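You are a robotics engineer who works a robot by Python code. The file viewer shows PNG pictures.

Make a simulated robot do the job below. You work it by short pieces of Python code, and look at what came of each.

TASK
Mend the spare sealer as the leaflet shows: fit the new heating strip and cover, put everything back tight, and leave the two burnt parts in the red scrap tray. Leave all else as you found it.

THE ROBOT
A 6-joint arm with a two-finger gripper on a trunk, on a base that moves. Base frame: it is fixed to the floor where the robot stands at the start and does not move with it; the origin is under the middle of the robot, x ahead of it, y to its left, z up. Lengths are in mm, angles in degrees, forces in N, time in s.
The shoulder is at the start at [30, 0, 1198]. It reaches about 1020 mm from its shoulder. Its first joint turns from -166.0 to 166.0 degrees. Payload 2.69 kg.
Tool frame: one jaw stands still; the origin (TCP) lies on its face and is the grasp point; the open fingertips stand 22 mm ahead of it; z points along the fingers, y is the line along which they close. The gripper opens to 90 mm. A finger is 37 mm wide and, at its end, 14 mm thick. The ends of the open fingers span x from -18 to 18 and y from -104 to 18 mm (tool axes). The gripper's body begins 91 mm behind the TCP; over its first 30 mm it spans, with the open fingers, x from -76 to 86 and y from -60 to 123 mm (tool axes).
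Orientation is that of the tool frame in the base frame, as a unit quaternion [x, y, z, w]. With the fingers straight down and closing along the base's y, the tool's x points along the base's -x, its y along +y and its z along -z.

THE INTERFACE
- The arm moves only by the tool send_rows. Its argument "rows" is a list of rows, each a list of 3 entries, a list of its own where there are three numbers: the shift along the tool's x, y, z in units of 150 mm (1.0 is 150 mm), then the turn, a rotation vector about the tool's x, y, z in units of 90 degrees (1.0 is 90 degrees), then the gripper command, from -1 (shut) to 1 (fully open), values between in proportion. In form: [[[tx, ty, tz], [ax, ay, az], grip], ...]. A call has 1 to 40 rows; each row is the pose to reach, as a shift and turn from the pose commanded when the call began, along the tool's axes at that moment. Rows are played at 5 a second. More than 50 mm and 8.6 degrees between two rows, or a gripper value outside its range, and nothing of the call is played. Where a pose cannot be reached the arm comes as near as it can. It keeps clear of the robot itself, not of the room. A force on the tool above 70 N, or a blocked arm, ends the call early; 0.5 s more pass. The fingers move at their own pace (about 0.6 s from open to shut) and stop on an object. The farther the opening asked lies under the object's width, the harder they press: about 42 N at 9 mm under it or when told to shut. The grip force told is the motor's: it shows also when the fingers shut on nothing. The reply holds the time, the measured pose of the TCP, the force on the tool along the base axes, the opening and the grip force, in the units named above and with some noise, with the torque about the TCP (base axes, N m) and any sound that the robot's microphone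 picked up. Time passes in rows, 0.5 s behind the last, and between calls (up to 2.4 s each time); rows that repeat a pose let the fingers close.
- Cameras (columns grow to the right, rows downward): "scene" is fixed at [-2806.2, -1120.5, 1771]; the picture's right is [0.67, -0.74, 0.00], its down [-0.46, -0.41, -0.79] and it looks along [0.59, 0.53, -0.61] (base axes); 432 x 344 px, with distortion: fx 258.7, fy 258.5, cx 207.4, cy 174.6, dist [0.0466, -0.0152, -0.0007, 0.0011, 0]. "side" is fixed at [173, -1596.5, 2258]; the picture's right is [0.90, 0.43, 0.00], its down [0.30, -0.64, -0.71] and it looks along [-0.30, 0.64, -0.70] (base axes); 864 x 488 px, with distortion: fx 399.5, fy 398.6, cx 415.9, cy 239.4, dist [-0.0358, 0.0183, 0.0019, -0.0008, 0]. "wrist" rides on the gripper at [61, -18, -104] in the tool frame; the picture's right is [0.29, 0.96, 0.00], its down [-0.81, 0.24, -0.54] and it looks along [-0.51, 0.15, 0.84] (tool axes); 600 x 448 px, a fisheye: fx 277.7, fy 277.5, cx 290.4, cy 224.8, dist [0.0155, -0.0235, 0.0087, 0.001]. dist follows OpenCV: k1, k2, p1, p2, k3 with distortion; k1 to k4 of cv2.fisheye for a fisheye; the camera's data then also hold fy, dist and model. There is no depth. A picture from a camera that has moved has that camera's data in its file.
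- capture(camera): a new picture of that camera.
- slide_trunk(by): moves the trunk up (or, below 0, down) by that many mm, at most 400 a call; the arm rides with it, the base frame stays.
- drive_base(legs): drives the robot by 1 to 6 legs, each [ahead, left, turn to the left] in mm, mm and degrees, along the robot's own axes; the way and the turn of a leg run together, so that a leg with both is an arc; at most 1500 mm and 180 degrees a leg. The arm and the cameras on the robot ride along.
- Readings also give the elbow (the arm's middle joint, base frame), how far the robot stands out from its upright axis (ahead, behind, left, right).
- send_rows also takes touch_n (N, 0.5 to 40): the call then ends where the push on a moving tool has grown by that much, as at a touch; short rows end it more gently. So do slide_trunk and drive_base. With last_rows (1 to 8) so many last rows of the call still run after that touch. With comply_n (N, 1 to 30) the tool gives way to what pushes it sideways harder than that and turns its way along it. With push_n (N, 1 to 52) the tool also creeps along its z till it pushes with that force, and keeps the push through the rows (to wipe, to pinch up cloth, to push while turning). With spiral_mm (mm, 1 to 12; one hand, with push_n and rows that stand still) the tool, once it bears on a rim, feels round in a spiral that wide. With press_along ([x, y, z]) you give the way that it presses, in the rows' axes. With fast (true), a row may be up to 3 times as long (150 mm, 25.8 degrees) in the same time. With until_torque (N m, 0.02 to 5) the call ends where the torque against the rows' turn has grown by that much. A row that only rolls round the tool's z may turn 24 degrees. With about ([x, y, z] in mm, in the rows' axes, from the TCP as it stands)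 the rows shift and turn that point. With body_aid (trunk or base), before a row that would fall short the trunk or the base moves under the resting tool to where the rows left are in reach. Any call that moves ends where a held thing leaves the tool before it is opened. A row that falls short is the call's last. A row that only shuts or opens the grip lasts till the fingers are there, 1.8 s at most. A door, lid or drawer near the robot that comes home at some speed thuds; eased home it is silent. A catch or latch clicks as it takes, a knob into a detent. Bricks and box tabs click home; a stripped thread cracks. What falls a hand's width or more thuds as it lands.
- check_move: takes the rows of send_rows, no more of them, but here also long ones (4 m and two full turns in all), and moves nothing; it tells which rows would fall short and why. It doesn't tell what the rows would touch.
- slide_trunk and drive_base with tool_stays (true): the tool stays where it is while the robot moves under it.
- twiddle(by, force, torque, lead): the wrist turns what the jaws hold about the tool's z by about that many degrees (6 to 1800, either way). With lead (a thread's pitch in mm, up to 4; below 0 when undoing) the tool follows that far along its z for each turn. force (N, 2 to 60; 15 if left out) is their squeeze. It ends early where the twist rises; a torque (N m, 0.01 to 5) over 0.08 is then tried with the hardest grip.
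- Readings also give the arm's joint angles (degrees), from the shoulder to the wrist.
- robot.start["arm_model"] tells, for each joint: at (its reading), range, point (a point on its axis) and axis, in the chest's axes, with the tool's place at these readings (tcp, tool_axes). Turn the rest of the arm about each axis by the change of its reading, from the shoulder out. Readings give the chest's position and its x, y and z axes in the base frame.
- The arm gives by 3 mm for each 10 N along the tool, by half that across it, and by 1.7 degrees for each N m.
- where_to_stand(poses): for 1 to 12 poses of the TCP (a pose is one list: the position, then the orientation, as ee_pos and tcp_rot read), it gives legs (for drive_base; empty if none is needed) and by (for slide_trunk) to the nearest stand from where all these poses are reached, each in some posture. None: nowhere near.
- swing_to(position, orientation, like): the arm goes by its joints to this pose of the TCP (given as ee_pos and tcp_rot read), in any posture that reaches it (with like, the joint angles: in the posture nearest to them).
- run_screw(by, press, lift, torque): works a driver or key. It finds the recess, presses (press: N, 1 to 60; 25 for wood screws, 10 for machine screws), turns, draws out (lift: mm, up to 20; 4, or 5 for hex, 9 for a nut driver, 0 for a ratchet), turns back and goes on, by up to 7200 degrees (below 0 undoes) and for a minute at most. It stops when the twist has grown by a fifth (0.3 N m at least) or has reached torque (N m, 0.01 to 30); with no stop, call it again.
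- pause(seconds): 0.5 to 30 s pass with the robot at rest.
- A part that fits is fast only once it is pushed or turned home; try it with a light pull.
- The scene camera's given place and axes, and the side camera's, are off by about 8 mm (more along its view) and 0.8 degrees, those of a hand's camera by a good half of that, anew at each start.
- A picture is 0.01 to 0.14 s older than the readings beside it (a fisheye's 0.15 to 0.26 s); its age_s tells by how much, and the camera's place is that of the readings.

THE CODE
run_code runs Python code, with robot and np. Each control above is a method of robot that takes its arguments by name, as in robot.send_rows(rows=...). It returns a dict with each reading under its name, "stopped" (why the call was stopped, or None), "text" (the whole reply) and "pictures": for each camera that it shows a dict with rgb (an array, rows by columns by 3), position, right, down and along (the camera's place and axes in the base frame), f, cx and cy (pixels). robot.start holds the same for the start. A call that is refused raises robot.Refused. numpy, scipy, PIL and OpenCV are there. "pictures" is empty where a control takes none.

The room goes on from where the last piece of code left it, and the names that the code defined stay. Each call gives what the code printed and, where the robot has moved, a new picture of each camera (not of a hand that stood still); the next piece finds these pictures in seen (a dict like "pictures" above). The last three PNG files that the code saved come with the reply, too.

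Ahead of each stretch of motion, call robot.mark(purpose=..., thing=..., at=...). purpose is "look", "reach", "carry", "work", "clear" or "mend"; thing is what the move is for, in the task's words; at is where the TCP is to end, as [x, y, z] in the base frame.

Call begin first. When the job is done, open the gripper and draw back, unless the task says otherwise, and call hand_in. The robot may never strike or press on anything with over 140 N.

Request:
begin()

```text
The code runs in /workdir/runs/start0.
clock: 0.0
ee_pos: [122.1, -451.3, 1023.8]
tcp_rot: [0.0, 1.0, 0.001, -0.001]
force: [0.3, -0.1, -0.6]
wrist_torque: [0.01, 0.02, -0.02]
grip_width: 90.3
finger_force: 0.0
joint angles: [78.6, 25.6, 0.0, 119.6, 0.0, 34.8, -78.6]
elbow: [70.1, -205.7, 1548.4]
trunk travel left (down, up): [-267.0, 273.0]
robot x, y, heading: [1.1, 1.8, 0.2]
stands out: [270.0, 270.0, 270.0, 558.0]
chest position: [1.5, -3.6, 1197.9]
chest axes: [[1.0, 0.0, -0.0009], [0.0, 1.0, 0.0023], [0.0009, -0.0023, 1.0]]
at 0 s; pictures: scene, wrist, side
```

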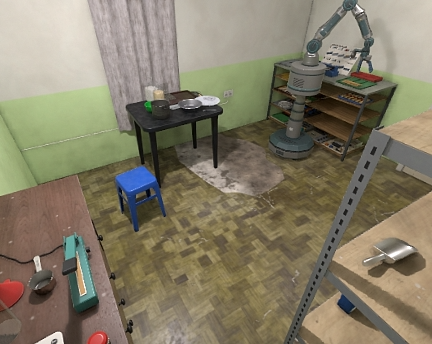

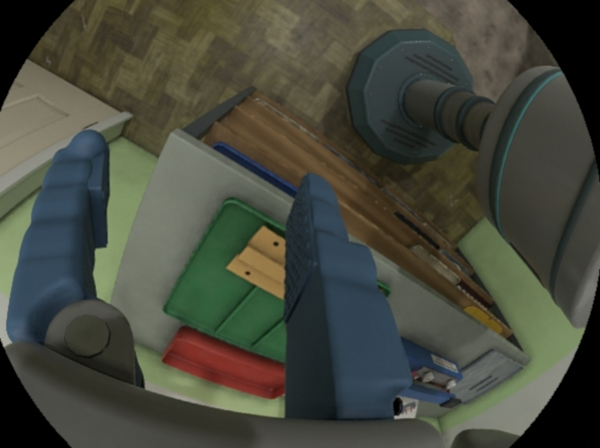

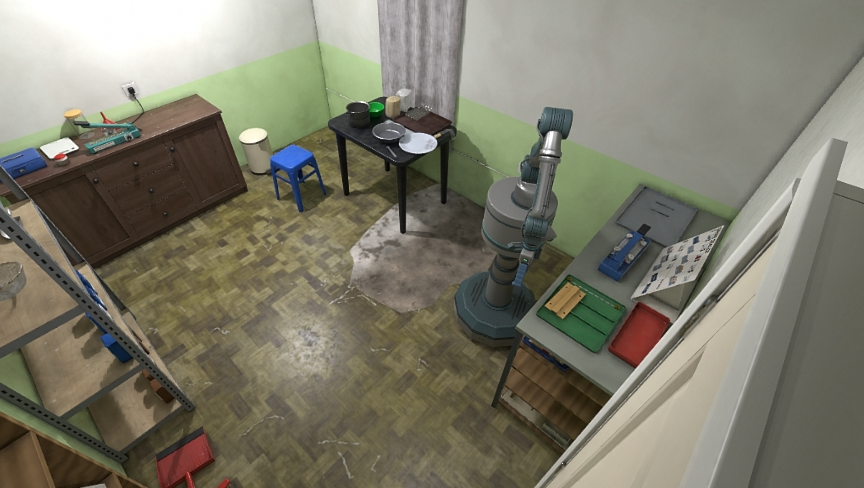

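```python
import numpy as np, cv2, json
from PIL import Image
print({k:(v if k not in('pictures','text') else None) for k,v in robot.start.items()})
for k,p in robot.start['pictures'].items():
    print(k,{a:(b if a!='rgb' else b.shape) for a,b in p.items()})
def crop(p,box,s,name):
    im=Image.fromarray(p['rgb']).crop(box)
    im=im.resize((int(im.width*s),int(im.height*s)),Image.LANCZOS); im.save(name)
P=robot.start['pictures']
crop(P['side'],(500,160,760,400),4,'a.png')
crop(P['scene'],(260,20,420,160),6,'b.png')
crop(P['wrist'],(0,0,600,448),2,'c.png')
```

```text
{'stopped': None, 'text': None, 'clock': 0.0, 'ee_pos': [122.1, -451.3, 1023.8], 'tcp_rot': [0.0, 1.0, 0.001, -0.001], 'force': [0.3, -0.1, -0.6], 'wrist_torque': [0.01, 0.02, -0.02], 'grip_width': 90.3, 'finger_force': 0.0, 'joint angles': [78.6, 25.6, 0.0, 119.6, 0.0, 34.8, -78.6], 'elbow': [70.1, -205.7, 1548.4], 'trunk travel left (down, up)': [-267.0, 273.0], 'robot x, y, heading': [1.1, 1.8, 0.2], 'stands out': [270.0, 270.0, 270.0, 558.0], 'chest position': [1.5, -3.6, 1197.9], 'chest axes': [[1.0, 0.0, -0.0009], [0.0, 1.0, 0.0023], [0.0009, -0.0023, 1.0]], 'pictures': None, 'arm_model': {'at': [78.6, 25.55, 0.0, 119.6, -0.03, 34.77, -78.58], 'range': [[-164.0, 164.0], [-84.0, 118.0], [0.0, 0.0], [2.0, 147.0], [-164.0, 164.0], [-115.0, 115.0], [-172.0, 172.0]], 'point': [[29.1, 2.4, -172.4], [29.0, 2.8, 0.7], [39.2, -48.4, 110.6], [70.3, -202.8, 350.1], [90.3, -301.9, 274.6], [119.2, -445.0, 66.0], [119.3, -445.3, -4.0]], 'axis': [[0.0009, -0.0023, -1.0], [0.9803, 0.1976, 0.0004], [0.0, 0.0, 0.0], [0.9803, 0.1976, 0.0004], [0.1136, -0.562, -0.8193], [0.9802, 0.198, 0.0001], [0.0008, -0.0037, -1.0]], 'slides': [False, False, False, False, False, False, False], 'tcp': [119.4, -445.9, -172.0], 'tool_axes':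 [[-1.0, -0.0001, -0.0008], [-0.0001, 1.0, -0.0037], [0.0008, -0.0037, -1.0]]}}
scene {'position': array([-2806.2, -1120.5,  1771. ]), 'right': array([ 0.667, -0.745,  0.   ]), 'down': array([-0.4576, -0.4097, -0.7892]), 'along': array([ 0.5879,  0.5264, -0.6142]), 'f': 258.7, 'cx': 207.4, 'cy': 174.6, 'fy': 258.5, 'dist': array([ 0.0466, -0.0152, -0.0007,  0.0011,  0.    ]), 'model': 'radial', 'age_s': 0.044, 'rgb': (344, 432, 3)}
wrist {'position': array([  61.2, -469.2, 1126.8]), 'right': array([-2.880e-01,  9.577e-01,  4.000e-04]), 'down': array([0.8086, 0.243 , 0.5358]), 'along': array([ 0.513 ,  0.1546, -0.8444]), 'f': 277.7, 'cx': 290.4, 'cy': 224.8, 'fy': 277.5, 'dist': array([ 0.0155, -0.0235,  0.0087,  0.001 ]), 'model': 'fisheye', 'age_s': 0.224, 'rgb': (448, 600, 3)}
side {'position': array([  173. , -1596.5,  2258. ]), 'right': array([0.9043, 0.4268, 0.    ]), 'down': array([ 0.3009, -0.6375, -0.7093]), 'along': array([-0.3027,  0.6415, -0.7049]), 'f': 399.5, 'cx': 415.9, 'cy': 239.4, 'fy': 398.6, 'dist': array([-0.0358,  0.0183,  0.0019, -0.0008,  0.    ]), 'model': 'radial', 'age_s': 0.017, 'rgb': (488, 864, 3)}
at 0 s; pictures: a.png, b.png, c.png
```

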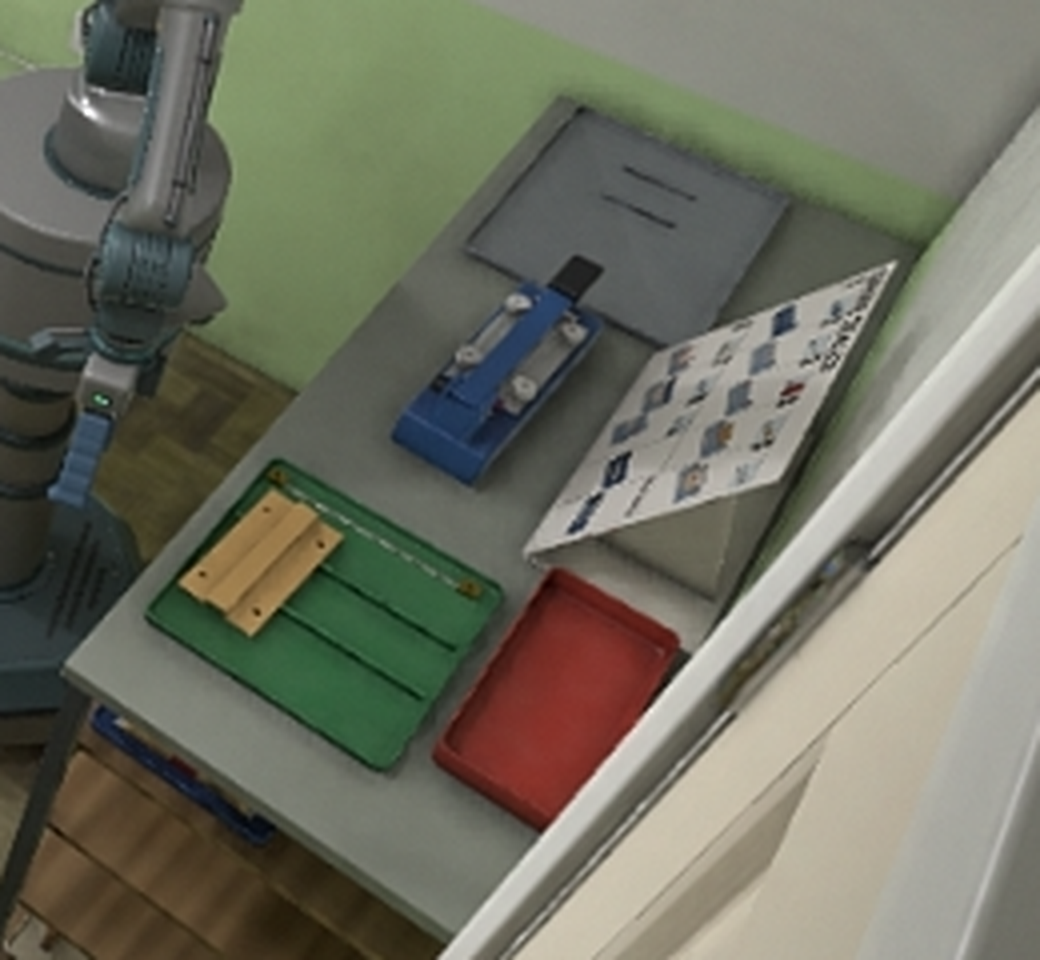

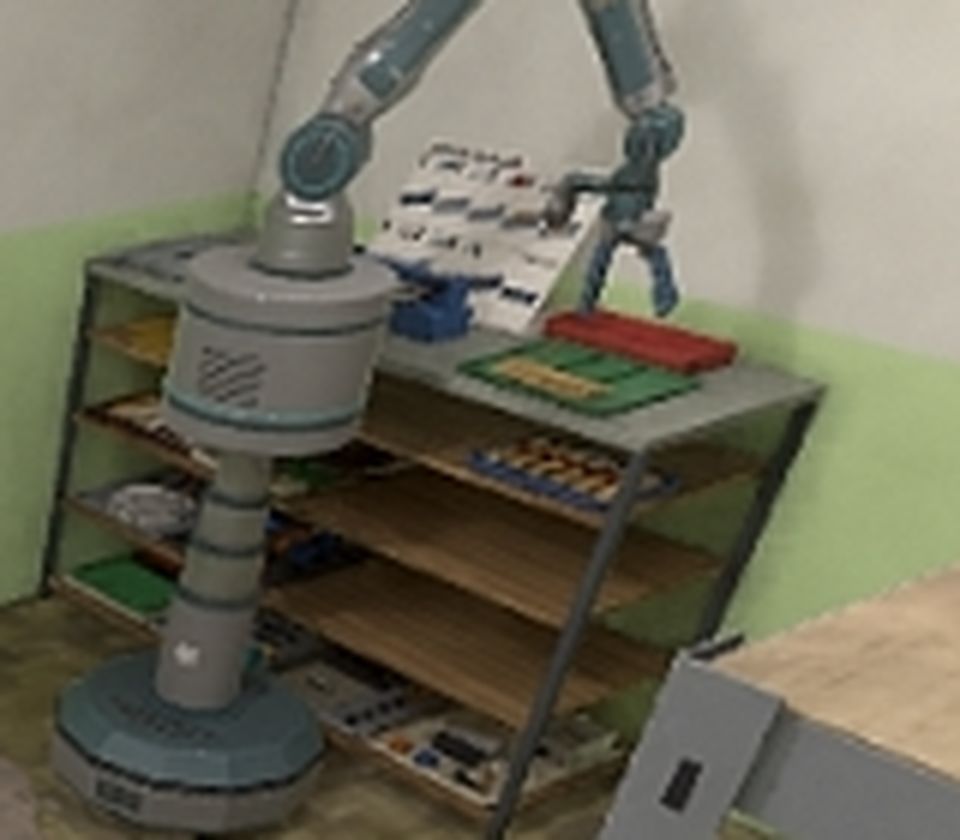

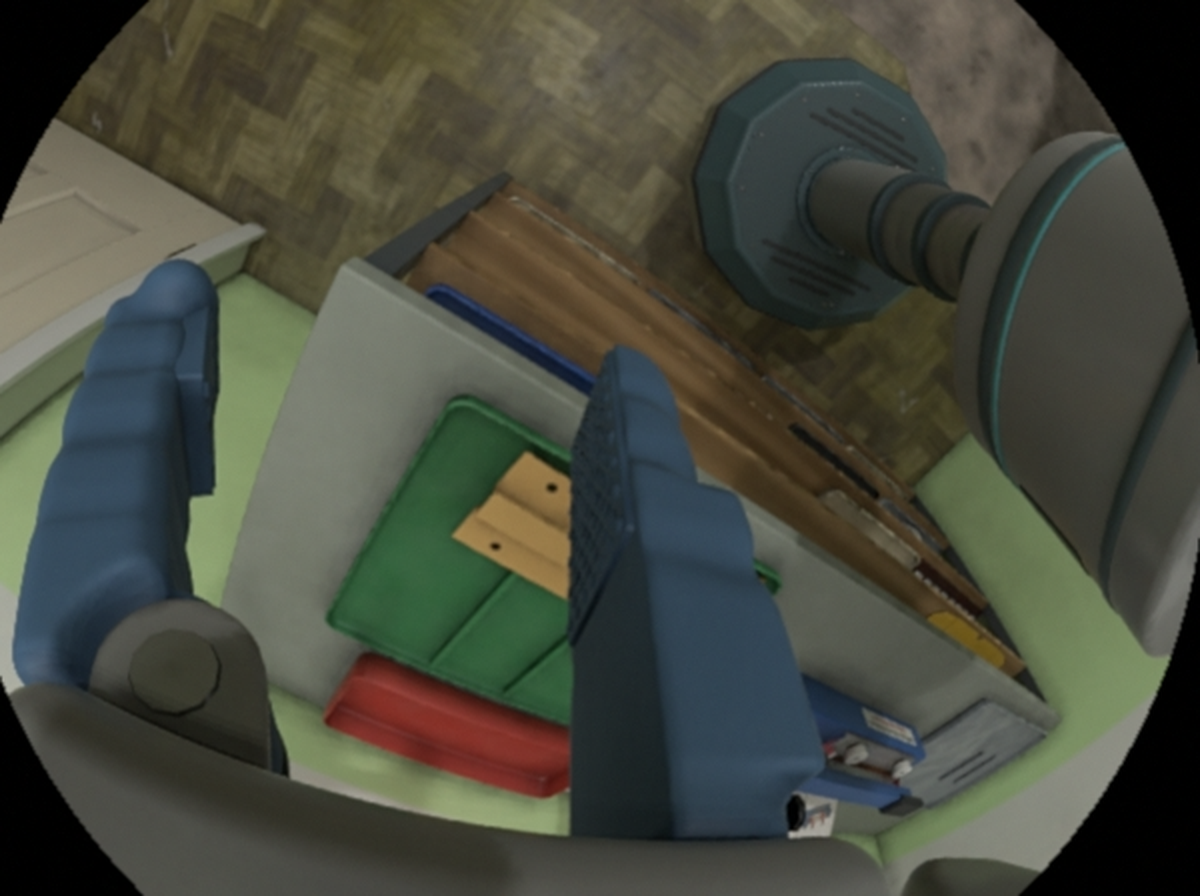

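```python
from scipy.spatial.transform import Rotation as Rot
def Kof(p): return np.array([[p['f'],0,p['cx']],[0,p.get('fy',p['f']),p['cy']],[0,0,1.]])
def Rc(p): return np.array([p['right'],p['down'],p['along']]).T
def ray(p,uv):
    uv=np.array(uv,float).reshape(-1,1,2)
    if p['model']=='fisheye': n=cv2.fisheye.undistortPoints(uv,Kof(p),np.array(p['dist'],float))
    else: n=cv2.undistortPoints(uv,Kof(p),np.array(p['dist'],float))
    n=n.reshape(-1,2); d=np.c_[n,np.ones(len(n))]@Rc(p).T
    d/=np.linalg.norm(d,axis=1)[:,None]
    return d[0] if len(d)==1 else d
def proj(p,X):
    X=np.array(X,float).reshape(-1,3); c=(X-p['position'])@Rc(p)
    if p['model']=='fisheye':
        r=np.hypot(c[:,0],c[:,1]); th=np.arctan2(r,c[:,2]); k=p['dist']
        td=th*(1+k[0]*th**2+k[1]*th**4+k[2]*th**6+k[3]*th**8)
        s=td/np.maximum(r,1e-9); uv=np.c_[p['f']*c[:,0]*s+p['cx'],p['fy']*c[:,1]*s+p['cy']]
    else:
        uv=cv2.projectPoints(c,np.zeros(3),np.zeros(3),Kof(p),np.array(p['dist'],float))[0].reshape(-1,2)
    return uv[0] if len(uv)==1 else uv
def onz(p,uv,z):
    d=ray(p,uv); o=np.array(p['position'],float)
    if d.ndim==1: return o+d*(z-o[2])/d[2]
    return o+d*((z-o[2])/d[:,2])[:,None]
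def tri(obs):
    A=np.zeros((3,3));b=np.zeros(3)
    for p,uv in obs:
        d=ray(p,uv);M=np.eye(3)-np.outer(d,d);A+=M;b+=M@p['position']
    X=np.linalg.solve(A,b)
    return X.round(1),[np.round(proj(p,X)-uv,1) for p,uv in obs]
np.set_printoptions(suppress=True,precision=2,linewidth=160)
S=lambda x,y:(500+x/4-.5,160+y/4-.5); C=lambda x,y:(260+x/6-.5,20+y/6-.5); W=lambda x,y:(x/2-.5,y/2-.5)
print('bench front right',tri([(P['side'],S(67,667)),(P['scene'],C(640,447)),(P['wrist'],W(345,262))]))
print('bench front left',tri([(P['side'],S(562,97)),(P['scene'],C(88,262)),(P['wrist'],W(1058,718))]))
print('green corner',tri([(P['side'],S(147,612)),(P['wrist'],W(455,397))]))
print('green corner',tri([(P['side'],S(385,772)),(P['wrist'],W(328,620))]))
print('leaflet',tri([(P['side'],S(895,262)),(P['scene'],C(425,143))]))
print('leaflet',tri([(P['side'],S(527,555)),(P['scene'],C(528,330))]))
print('leaflet',tri([(P['side'],S(778,482)),(P['scene'],C(600,200))]))
for n,(x,y,z) in dict(gray1=(467,247,790),gray2=(580,107,790),gray3=(790,202,790),red1=(553,570,810),red2=(435,755,810),red3=(680,640,810),seal=(392,437,830),seal2=(470,482,830),seal3=(603,325,830)).items(): print(n,onz(P['side'],S(x,y),z))
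```

```text
bench front right (array([ 160.4, -581.5,  803.5]), [array([-0.4,  3.3]), array([ 0.1, -1.4]), array([ 6.7, -4.2])])
bench front left (array([586.2, 706.7, 798.3]), [array([0.8, 4.9]), array([-0.3, -1.5]), array([ 3.6, -1.4])])
green corner (array([ 216.2, -497. ,  851.2]), [array([-0.3,  0.1]), array([0.3, 1.1])])
green corner (array([ 474.5, -576.8,  836.6]), [array([-0.7,  0.5]), array([0.8, 1.8])])
leaflet (array([ 860.1,  137.7, 1062.6]), [array([-1.3,  3.4]), array([-0.4, -1.3])])
leaflet (array([ 584.3, -239.8,  826. ]), [array([-1.1,  3.1]), array([-0.7, -1.1])])
leaflet (array([ 744.4, -244. , 1032.3]), [array([-1.8,  4.9]), array([-0.8, -1.7])])
gray1 [481.36 341.7  790.  ]
gray2 [608.06 755.42 790.  ]
gray3 [896.45 646.84 790.  ]
red1 [ 620.58 -213.44  810.  ]
red2 [ 526.46 -512.56  810.  ]
red3 [ 753.26 -253.9   810.  ]
seal [ 425.22 -106.7   830.  ]
seal2 [ 517.35 -139.61  830.  ]
seal3 [647.57 207.75 830.  ]
at 0 s; pictures: none, as the robot has not moved
```

```python
from scipy.spatial.transform import Slerp
import pickle
R0=np.diag([-1.,1,-1])
def Rz(a): return Rot.from_euler('z',a,degrees=True).as_matrix()
def Ry(a): return Rot.from_euler('y',a,degrees=True).as_matrix()
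def Rx(a): return Rot.from_euler('x',a,degrees=True).as_matrix()
def ori(yaw,pitch=0,roll=0): return Rz(yaw)@Ry(-pitch)@Rx(roll)@R0
st={'p':np.array(robot.start['ee_pos']),'R':Rot.from_quat(robot.start['tcp_rot']).as_matrix(),'g':1.0,'r':robot.start}
PICS=[]
def G(w): return float(np.clip(w/45.-1,-1,1))
def mkrows(wps,step=40,astep=7,ease=True,p0=None,R0_=None,g0=None):
    """wps: list of (p,R,g); None keeps. returns absolute poses"""
    p=st['p'] if p0 is None else p0; R=st['R'] if R0_ is None else R0_; g=st['g'] if g0 is None else g0
    out=[]
    for w in wps:
        q=p if w[0] is None else np.array(w[0],float); Q=R if len(w)<2 or w[1] is None else w[1]; h=g if len(w)<3 or w[2] is None else w[2]
        s=w[3] if len(w)>3 else step
        rv=Rot.from_matrix(R.T@Q).as_rotvec()
        n=int(max(1,np.ceil(np.linalg.norm(q-p)/s-1e-6),np.ceil(np.degrees(np.linalg.norm(rv))/astep-1e-6)))
        for i in range(1,n+1):
            t=i/n; out.append((p+(q-p)*t,R@Rot.from_rotvec(rv*t).as_matrix(),g+(h-g)*t))
        p,R,g=q,Q,h
    return out
def rel(poses):
    return [[(st['R'].T@(p-st['p'])/150).tolist(),(Rot.from_matrix(st['R'].T@R).as_rotvec()/(np.pi/2)).tolist(),float(g)] for p,R,g in poses]
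def meas(r): return np.array(r['ee_pos']),Rot.from_quat(r['tcp_rot']).as_matrix()
def show(r):
    print('t',r['clock'],'pos',r['ee_pos'],'F',r['force'],'T',r['wrist_torque'],'w',r['grip_width'],'ff',r['finger_force'],'J',r['joint angles'],'stop',r['stopped'])
    known=('clock','ee_pos','tcp_rot','force:','wrist_torque','grip_width','finger_force','joint angles','elbow','trunk travel','robot x','stands out','chest')
    ex=[l for l in r['text'].split('\n') if l.strip() and not l.startswith(known)]
    if ex: print('   ',' | '.join(ex))
def play(poses,**kw):
    r=robot.send_rows(rows=rel(poses),**kw); st['r']=r
    if r['stopped'] or any(k in kw for k in('push_n','comply_n','spiral_mm')):
        st['p'],st['R']=meas(r); st['g']=poses[-1][2]
    else: st['p'],st['R'],st['g']=poses[-1]
    show(r); return r
def go(wps,step=40,astep=7,**kw): return play(mkrows(wps,step,astep),**kw)
def chk(wps,step=100,astep=25):
    r=robot.check_move(rows=rel(mkrows(wps,step,astep))); print(r['text']); return r
def snap(cam='wrist'):
    p=robot.capture(camera=cam)['pictures'][cam]; p['tcp']=meas(st['r']); PICS.append(p); return p
def big(p,name='a.png',box=(0,0,600,448),s=2): crop(p,box,s,name)
YB=-18.3
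chk([((300,-330,1080),ori(YB,10)),((520,10,1110),ori(YB,45))])
```

```text
would fall short: row 6, 7, 8 (row 6: joint 3 at its end (1 is at the shoulder); short by 7.0 mm and 1.0 degrees; another posture of the arm reaches the last pose; with body_aid the robot looks for a place from which the rows are in reach)
at 0 s; pictures: scene, wrist, side
```

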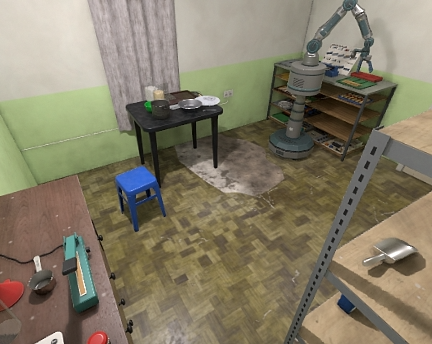

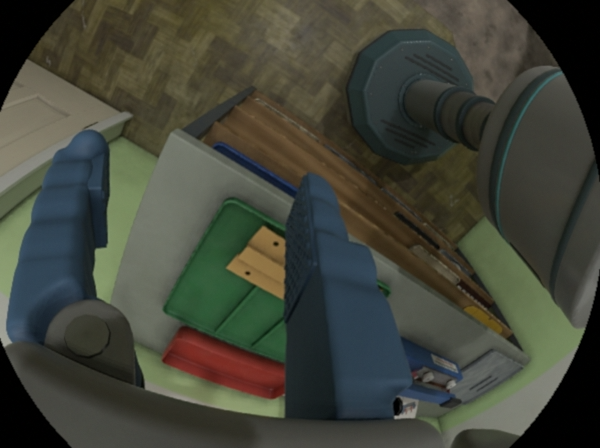

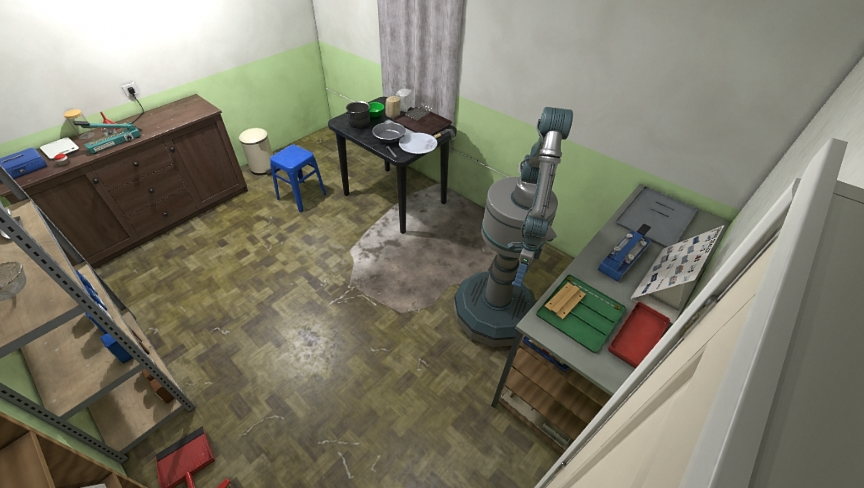

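```python
from scipy.optimize import least_squares
AM=robot.start['arm_model']; JI=[0,1,3,4,5,6]
def fk(q,r=None,dz=0,pts=False):
    r=r or st['r']; Rm=np.eye(3); t=np.zeros(3); P_=[]
    for i in JI:
        a=np.array(AM['axis'][i]);a/=np.linalg.norm(a);c=np.array(AM['point'][i])
        P_.append(Rm@c+t)
        Ri=Rot.from_rotvec(a*np.radians(q[i]-AM['at'][i])).as_matrix()
        t=t+Rm@(c-Ri@c); Rm=Rm@Ri
    Ch=np.array(r['chest axes']).T; c0=np.array(r['chest position'])+[0,0,dz]
    p=Ch@(Rm@np.array(AM['tcp'])+t)+c0; R=Ch@Rm@np.array(AM['tool_axes']).T
    if pts: return [Ch@x+c0 for x in P_]
    return p,R
LO=np.array([AM['range'][i][0] for i in JI]);HI=np.array([AM['range'][i][1] for i in JI])
def ik(p,R,q0=None,dz=0,r=None):
    q0=np.array(st['r']['joint angles'] if q0 is None else q0,float)
    def f(x):
        q=np.zeros(7);q[JI]=x;a,B=fk(q,r,dz)
        return np.r_[a-p,300*Rot.from_matrix(R.T@B).as_rotvec()]
    s=least_squares(f,np.clip(q0[JI],LO+.01,HI-.01),bounds=(LO,HI));q=np.zeros(7);q[JI]=s.x
    return q.round(1),round(float(np.linalg.norm(s.fun)),1)
def sim(wps,dz=0,every=3):
    q=None; ps=mkrows(wps)
    for i,(p,R,g) in enumerate(ps):
        q,e=ik(p,R,q,dz)
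        if i%every==0 or i==len(ps)-1 or e>1: print(i,p.round(),q,e)
sim([((420,-380,1060),ori(YB,10)),((560,-10,1090),ori(YB,40))])
```

```text
0 [ 159. -442. 1028.] [ 74.3  25.3   0.  119.3   1.9  35.  -73.5] 0.0
3 [ 271. -416. 1042.] [ 61.7  24.7   0.  117.6   6.5  34.7 -57.9] 0.0
6 [ 383. -389. 1055.] [ 49.9  26.3   0.  112.1   8.4  34.5 -40.5] 0.0
9 [ 448. -306. 1066.] [ 38.7  21.9   0.  118.9  13.3  24.7 -31.8] 0.0
12 [ 490. -195. 1075.] [ 24.1  16.5   0.  128.8  14.1  10.1 -19.1] 0.0
15 [ 532.  -84. 1084.] [   6.3   15.5    0.   132.7 -103.6    6.9  113.7] 0.0
17 [ 560.  -10. 1090.] [  -5.8   17.6    0.   131.5 -112.8   16.5  132.6] 0.0
at 0 s; pictures: none, as the robot has not moved
```

```python
def B(u,v,z): return Rz(YB)@np.array([u,v,z],float)
def iB(p): return np.array(p,float)@Rz(YB)
sim([(B(470,-170,1050),ori(YB,10)),(B(520,130,1070),ori(YB,12)),(B(520,330,1070),ori(YB,12))])
robot.mark(purpose='look',thing='new parts and leaflet',at=B(470,-170,1050).tolist())
r=go([(B(470,-170,1050),ori(YB,10))])
p1=snap(); big(p1)
```

```text
0 [ 156. -434. 1027.] [ 74.4  24.5   0.  121.    1.9  34.1 -73.7] 0.0
3 [ 257. -380. 1037.] [ 61.1  21.4   0.  124.4   7.1  31.  -58. ] 0.0
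6 [ 359. -327. 1047.] [ 47.   20.8   0.  123.6   9.2  28.3 -38.9] 0.0
9 [ 428. -242. 1055.] [ 32.5  19.2   0.  124.8   5.9  26.  -19.3] 0.0
12 [ 481. -141. 1062.] [ 17.1  18.7   0.  124.   -0.5  26.    1.6] 0.0
15 [ 535.  -40. 1070.] [  3.   21.4   0.  118.2  -6.5  29.1  20.7] 0.0
18 [ 572.   74. 1070.] [-10.3  26.2   0.  109.8 -10.3  33.8  36.7] 0.0
20 [ 597.  150. 1070.] [-17.7  31.    0.  101.4 -11.3  38.4  44.4] 0.0
t 2.8 pos [390.9, -307.9, 1050.2] F [-0.5, -0.1, -0.4] T [0.01, 0.0, 0.01] w 90.3 ff 0.1 J [42.5, 20.5, 0.0, 123.1, 9.0, 27.2, -31.9] stop None
    joints allow a turn about the tool's z of: [200.0, -140.0]
at 3 s; pictures: scene, wrist, side, a.png
```

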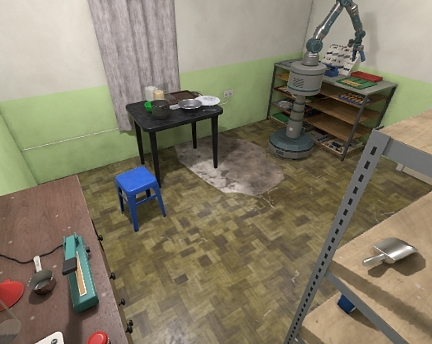

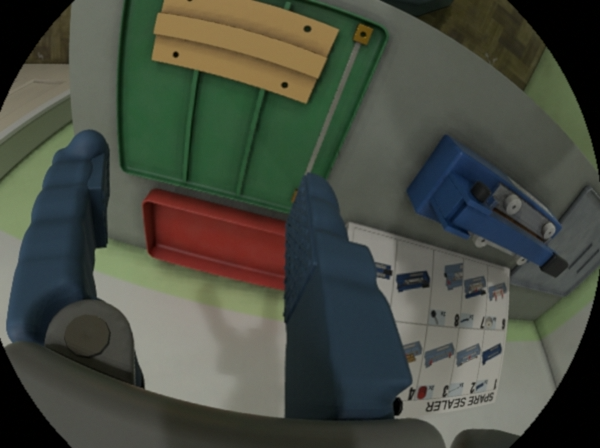

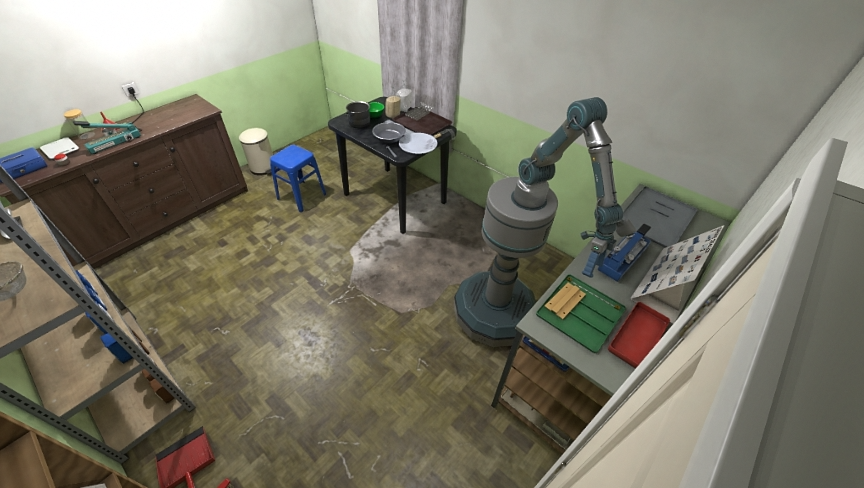

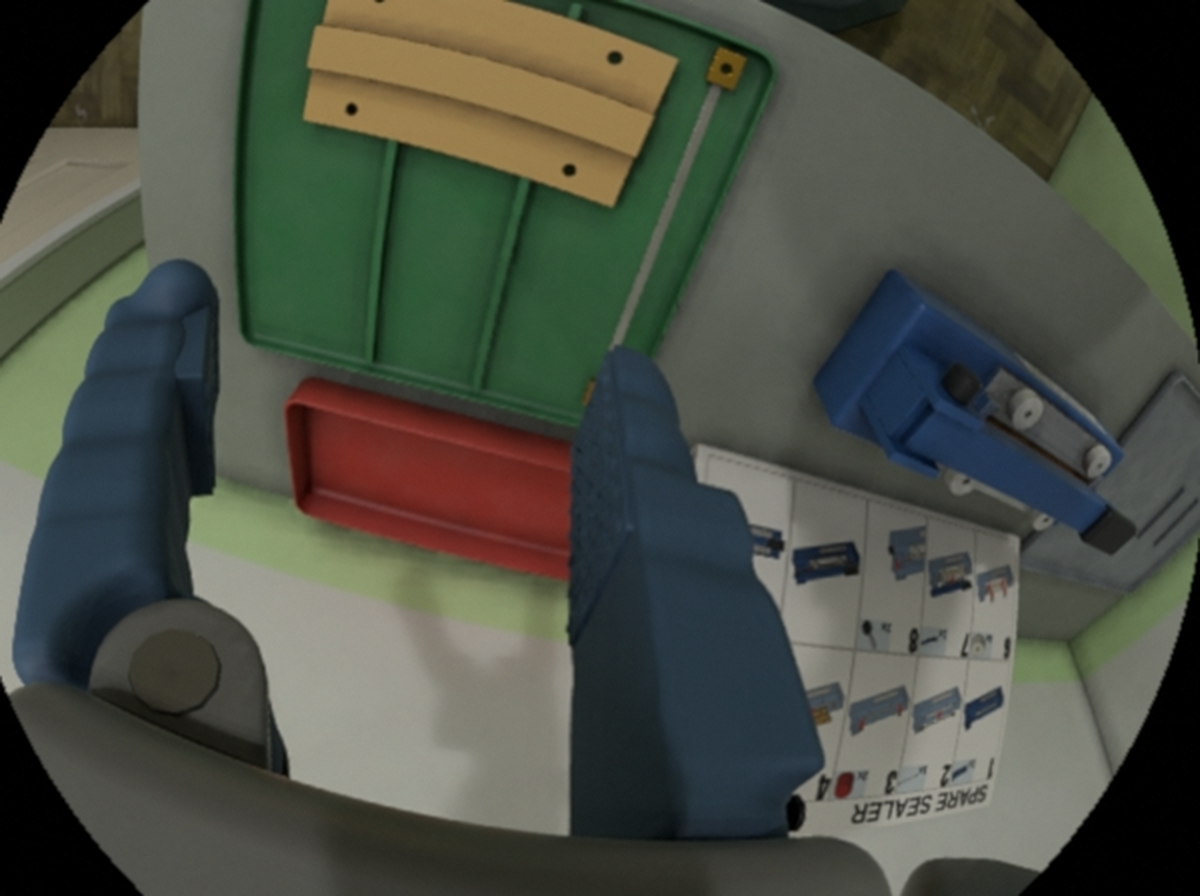

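```python
def T(*obs):
    X,e=tri(obs); print(iB(X).round(1),[tuple(x) for x in e]); return X
L1=T((P['side'],S(527,555)),(p1,W(697,445)))
L2=T((P['side'],S(895,262)),(p1,W(988,806)))
L3=T((P['side'],S(655,352)),(p1,W(1020,535)))
T((P['side'],S(590,258)),(p1,W(1122,540)))
T((P['side'],S(469,353)),(p1,W(1027,408)))
T((P['side'],S(517,300)),(p1,W(1099,460)))
T((P['side'],S(275,462)),(p1,W(772,62)))
T((P['wrist'],W(495,546)),(p1,W(351,109)),(P['side'],S(256,612)))
T((P['wrist'],W(330,622)),(p1,W(243,340)),(P['side'],S(385,772)))
```

```text
[625.7 -44.5 842.5] [(np.float64(-0.7), np.float64(0.4)), (np.float64(1.1), np.float64(2.1))]
[ 774.1  369.2 1090.2] [(np.float64(0.2), np.float64(2.5)), (np.float64(4.1), np.float64(1.9))]
[620.8 363.3 842.9] [(np.float64(-0.5), np.float64(2.2)), (np.float64(4.2), np.float64(2.4))]
[512.2 343.6 941.6] [(np.float64(0.6), np.float64(2.9)), (np.float64(6.8), np.float64(1.2))]
[463.   97.2 933.1] [(np.float64(-0.7), np.float64(1.6)), (np.float64(5.2), np.float64(3.9))]
[470.2 239.2 918.5] [(np.float64(0.1), np.float64(2.3)), (np.float64(6.3), np.float64(1.9))]
[ 364.3 -110.4  842.6] [(np.float64(1.6), np.float64(0.6)), (np.float64(1.1), np.float64(-6.5))]
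[ 451.7 -319.6  842.6] [(np.float64(4.5), np.float64(2.2)), (np.float64(-3.8), np.float64(-4.7)), (np.float64(1.0), np.float64(1.4))]
[ 634.6 -395.3  835.1] [(np.float64(1.3), np.float64(1.8)), (np.float64(-1.1), np.float64(-2.1)), (np.float64(0.2), np.float64(0.6))]
at 3 s; pictures: none, as the robot has not moved
```

```python
def T(*obs):
    X,e=tri(obs); print(iB(X).round(1),' '.join(str(x) for x in e)); return X
robot.mark(purpose='look',thing='leaflet',at=B(595,90,1040).tolist())
r=go([(B(595,90,1040),ori(YB,12))])
p2=snap(); big(p2)
def rect(p,o,ex,ey,w,h,s):
    xs,ys=np.meshgrid(np.arange(int(w*s))/s,np.arange(int(h*s))/s)
    X=o+xs[...,None]*ex+ys[...,None]*ey
    uv=proj(p,X.reshape(-1,3)).reshape(xs.shape+(2,)).astype(np.float32)
    return cv2.remap(p['rgb'],uv[...,0],uv[...,1],cv2.INTER_CUBIC)
ex=B(0,-1,0); ey=B(-151,0,-247); ey/=np.linalg.norm(ey)
Image.fromarray(rect(p2,B(774,385,1090),ex,ey,450,310,3)).save('b.png')
```

```text
t 5.5 pos [591.2, -101.7, 1040.6] F [0.6, -0.2, -0.4] T [-0.01, -0.01, 0.01] w 90.3 ff 0.1 J [9.4, 30.4, 0.0, 108.0, -3.9, 29.9, 12.1] stop None
    joints allow a turn about the tool's z of: [160.0, -180.0]
at 6 s; pictures: scene, wrist, side, a.png, b.png
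```

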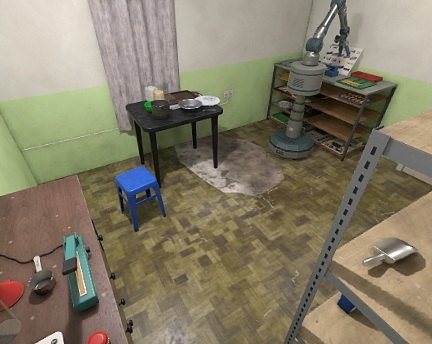

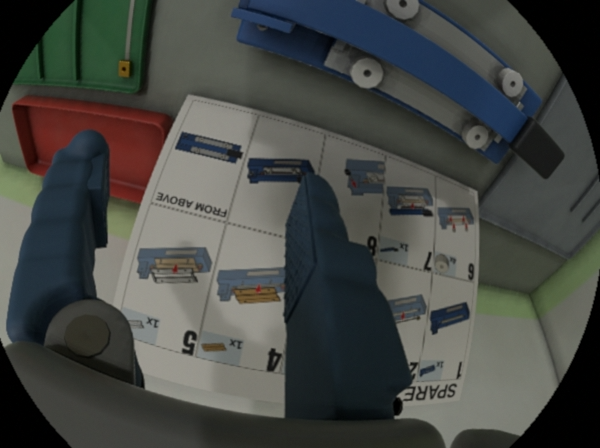

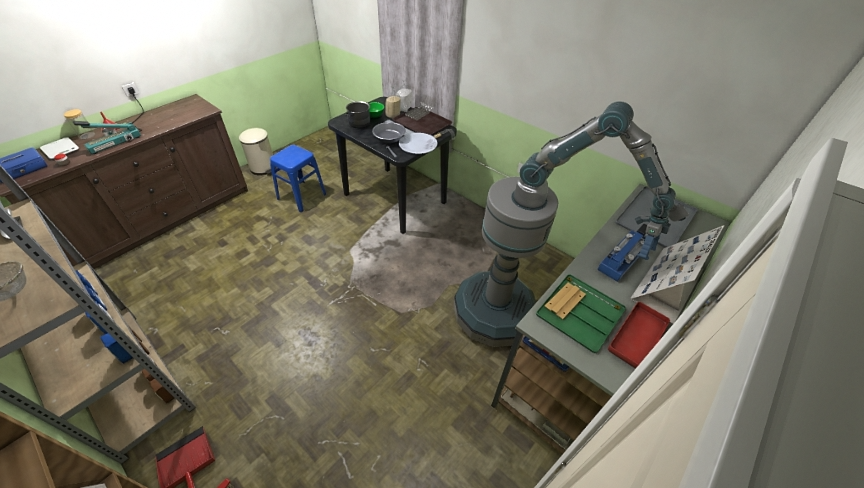

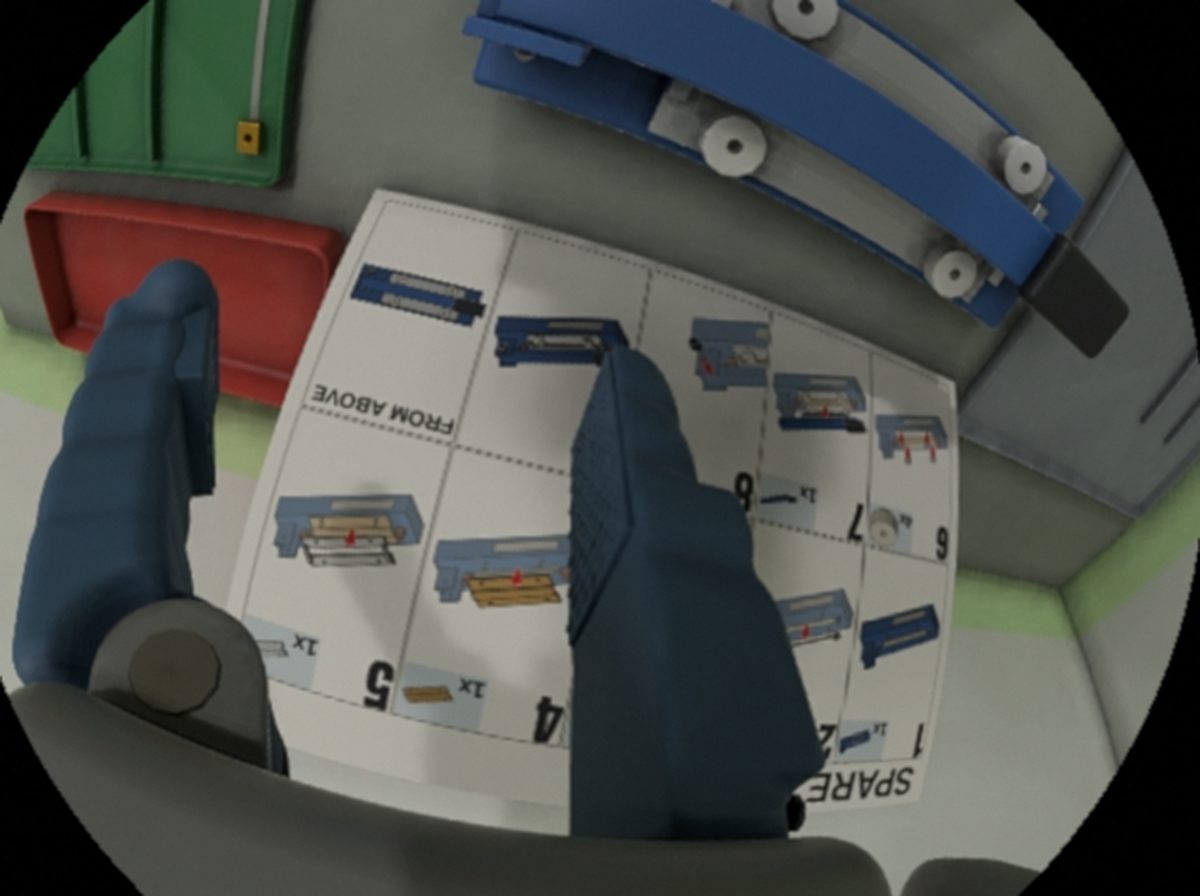

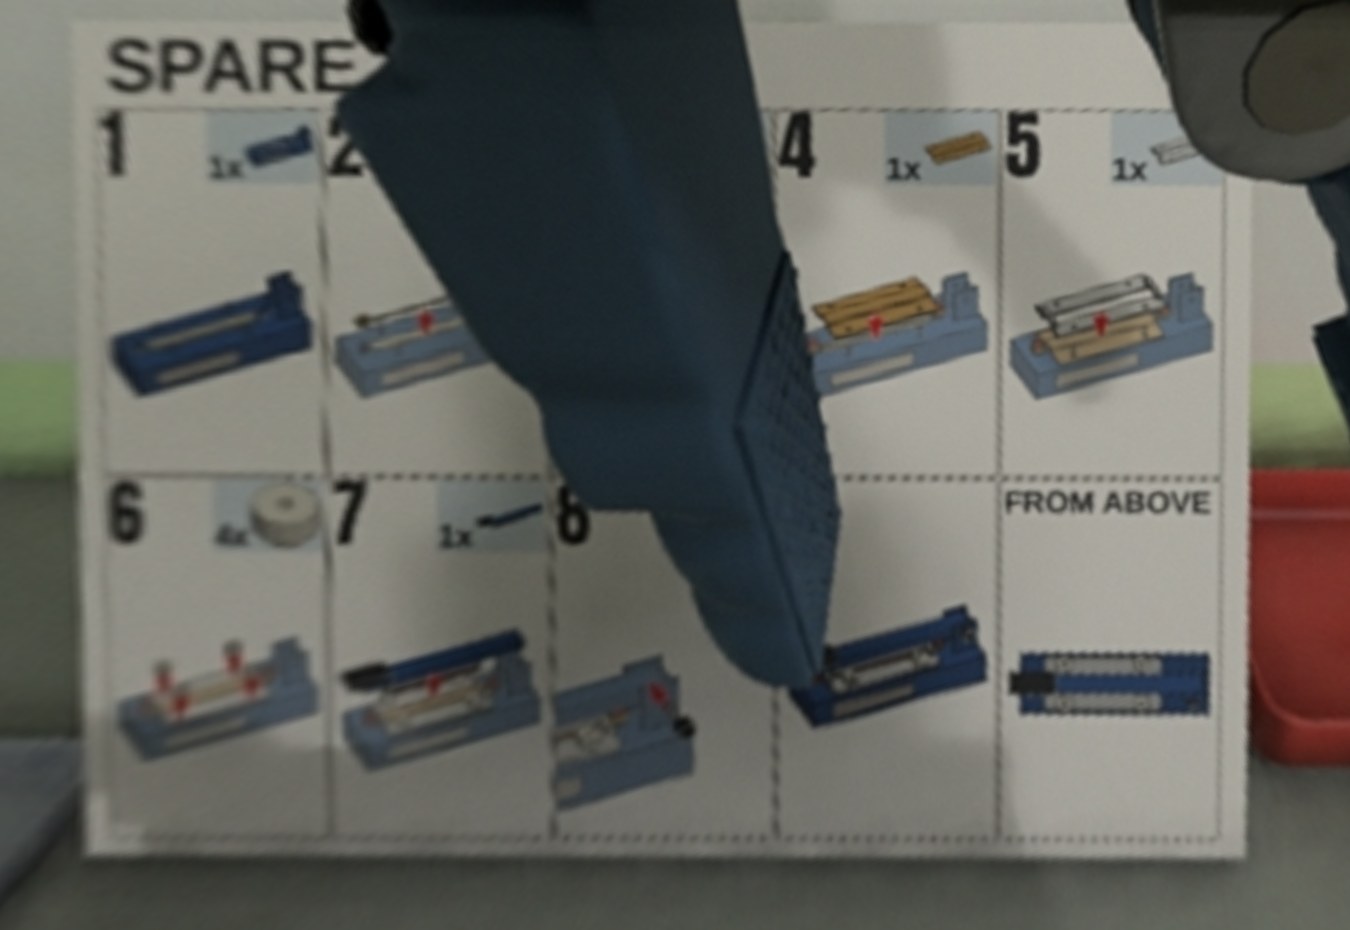

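```python
robot.mark(purpose='look',thing='leaflet',at=B(585,290,1040).tolist())
r=go([(B(585,290,1040),ori(YB,8))])
p3=snap(); big(p3)
Image.fromarray(rect(p3,B(774,385,1090),ex,ey,300,310,4)).save('b.png')
Image.fromarray(rect(p1,B(774,385,1090),ex,ey,450,310,3)).save('c.png')
```

```text
t 7.9 pos [645.9, 91.8, 1044.0] F [-0.8, 0.4, -0.1] T [-0.03, 0.01, 0.0] w 90.3 ff 0.1 J [-9.9, 37.6, 0.0, 93.0, -5.8, 42.3, 32.4] stop None
    joints allow a turn about the tool's z of: [140.0, -200.0]
at 8 s; pictures: scene, wrist, side, a.png, b.png, c.png
```

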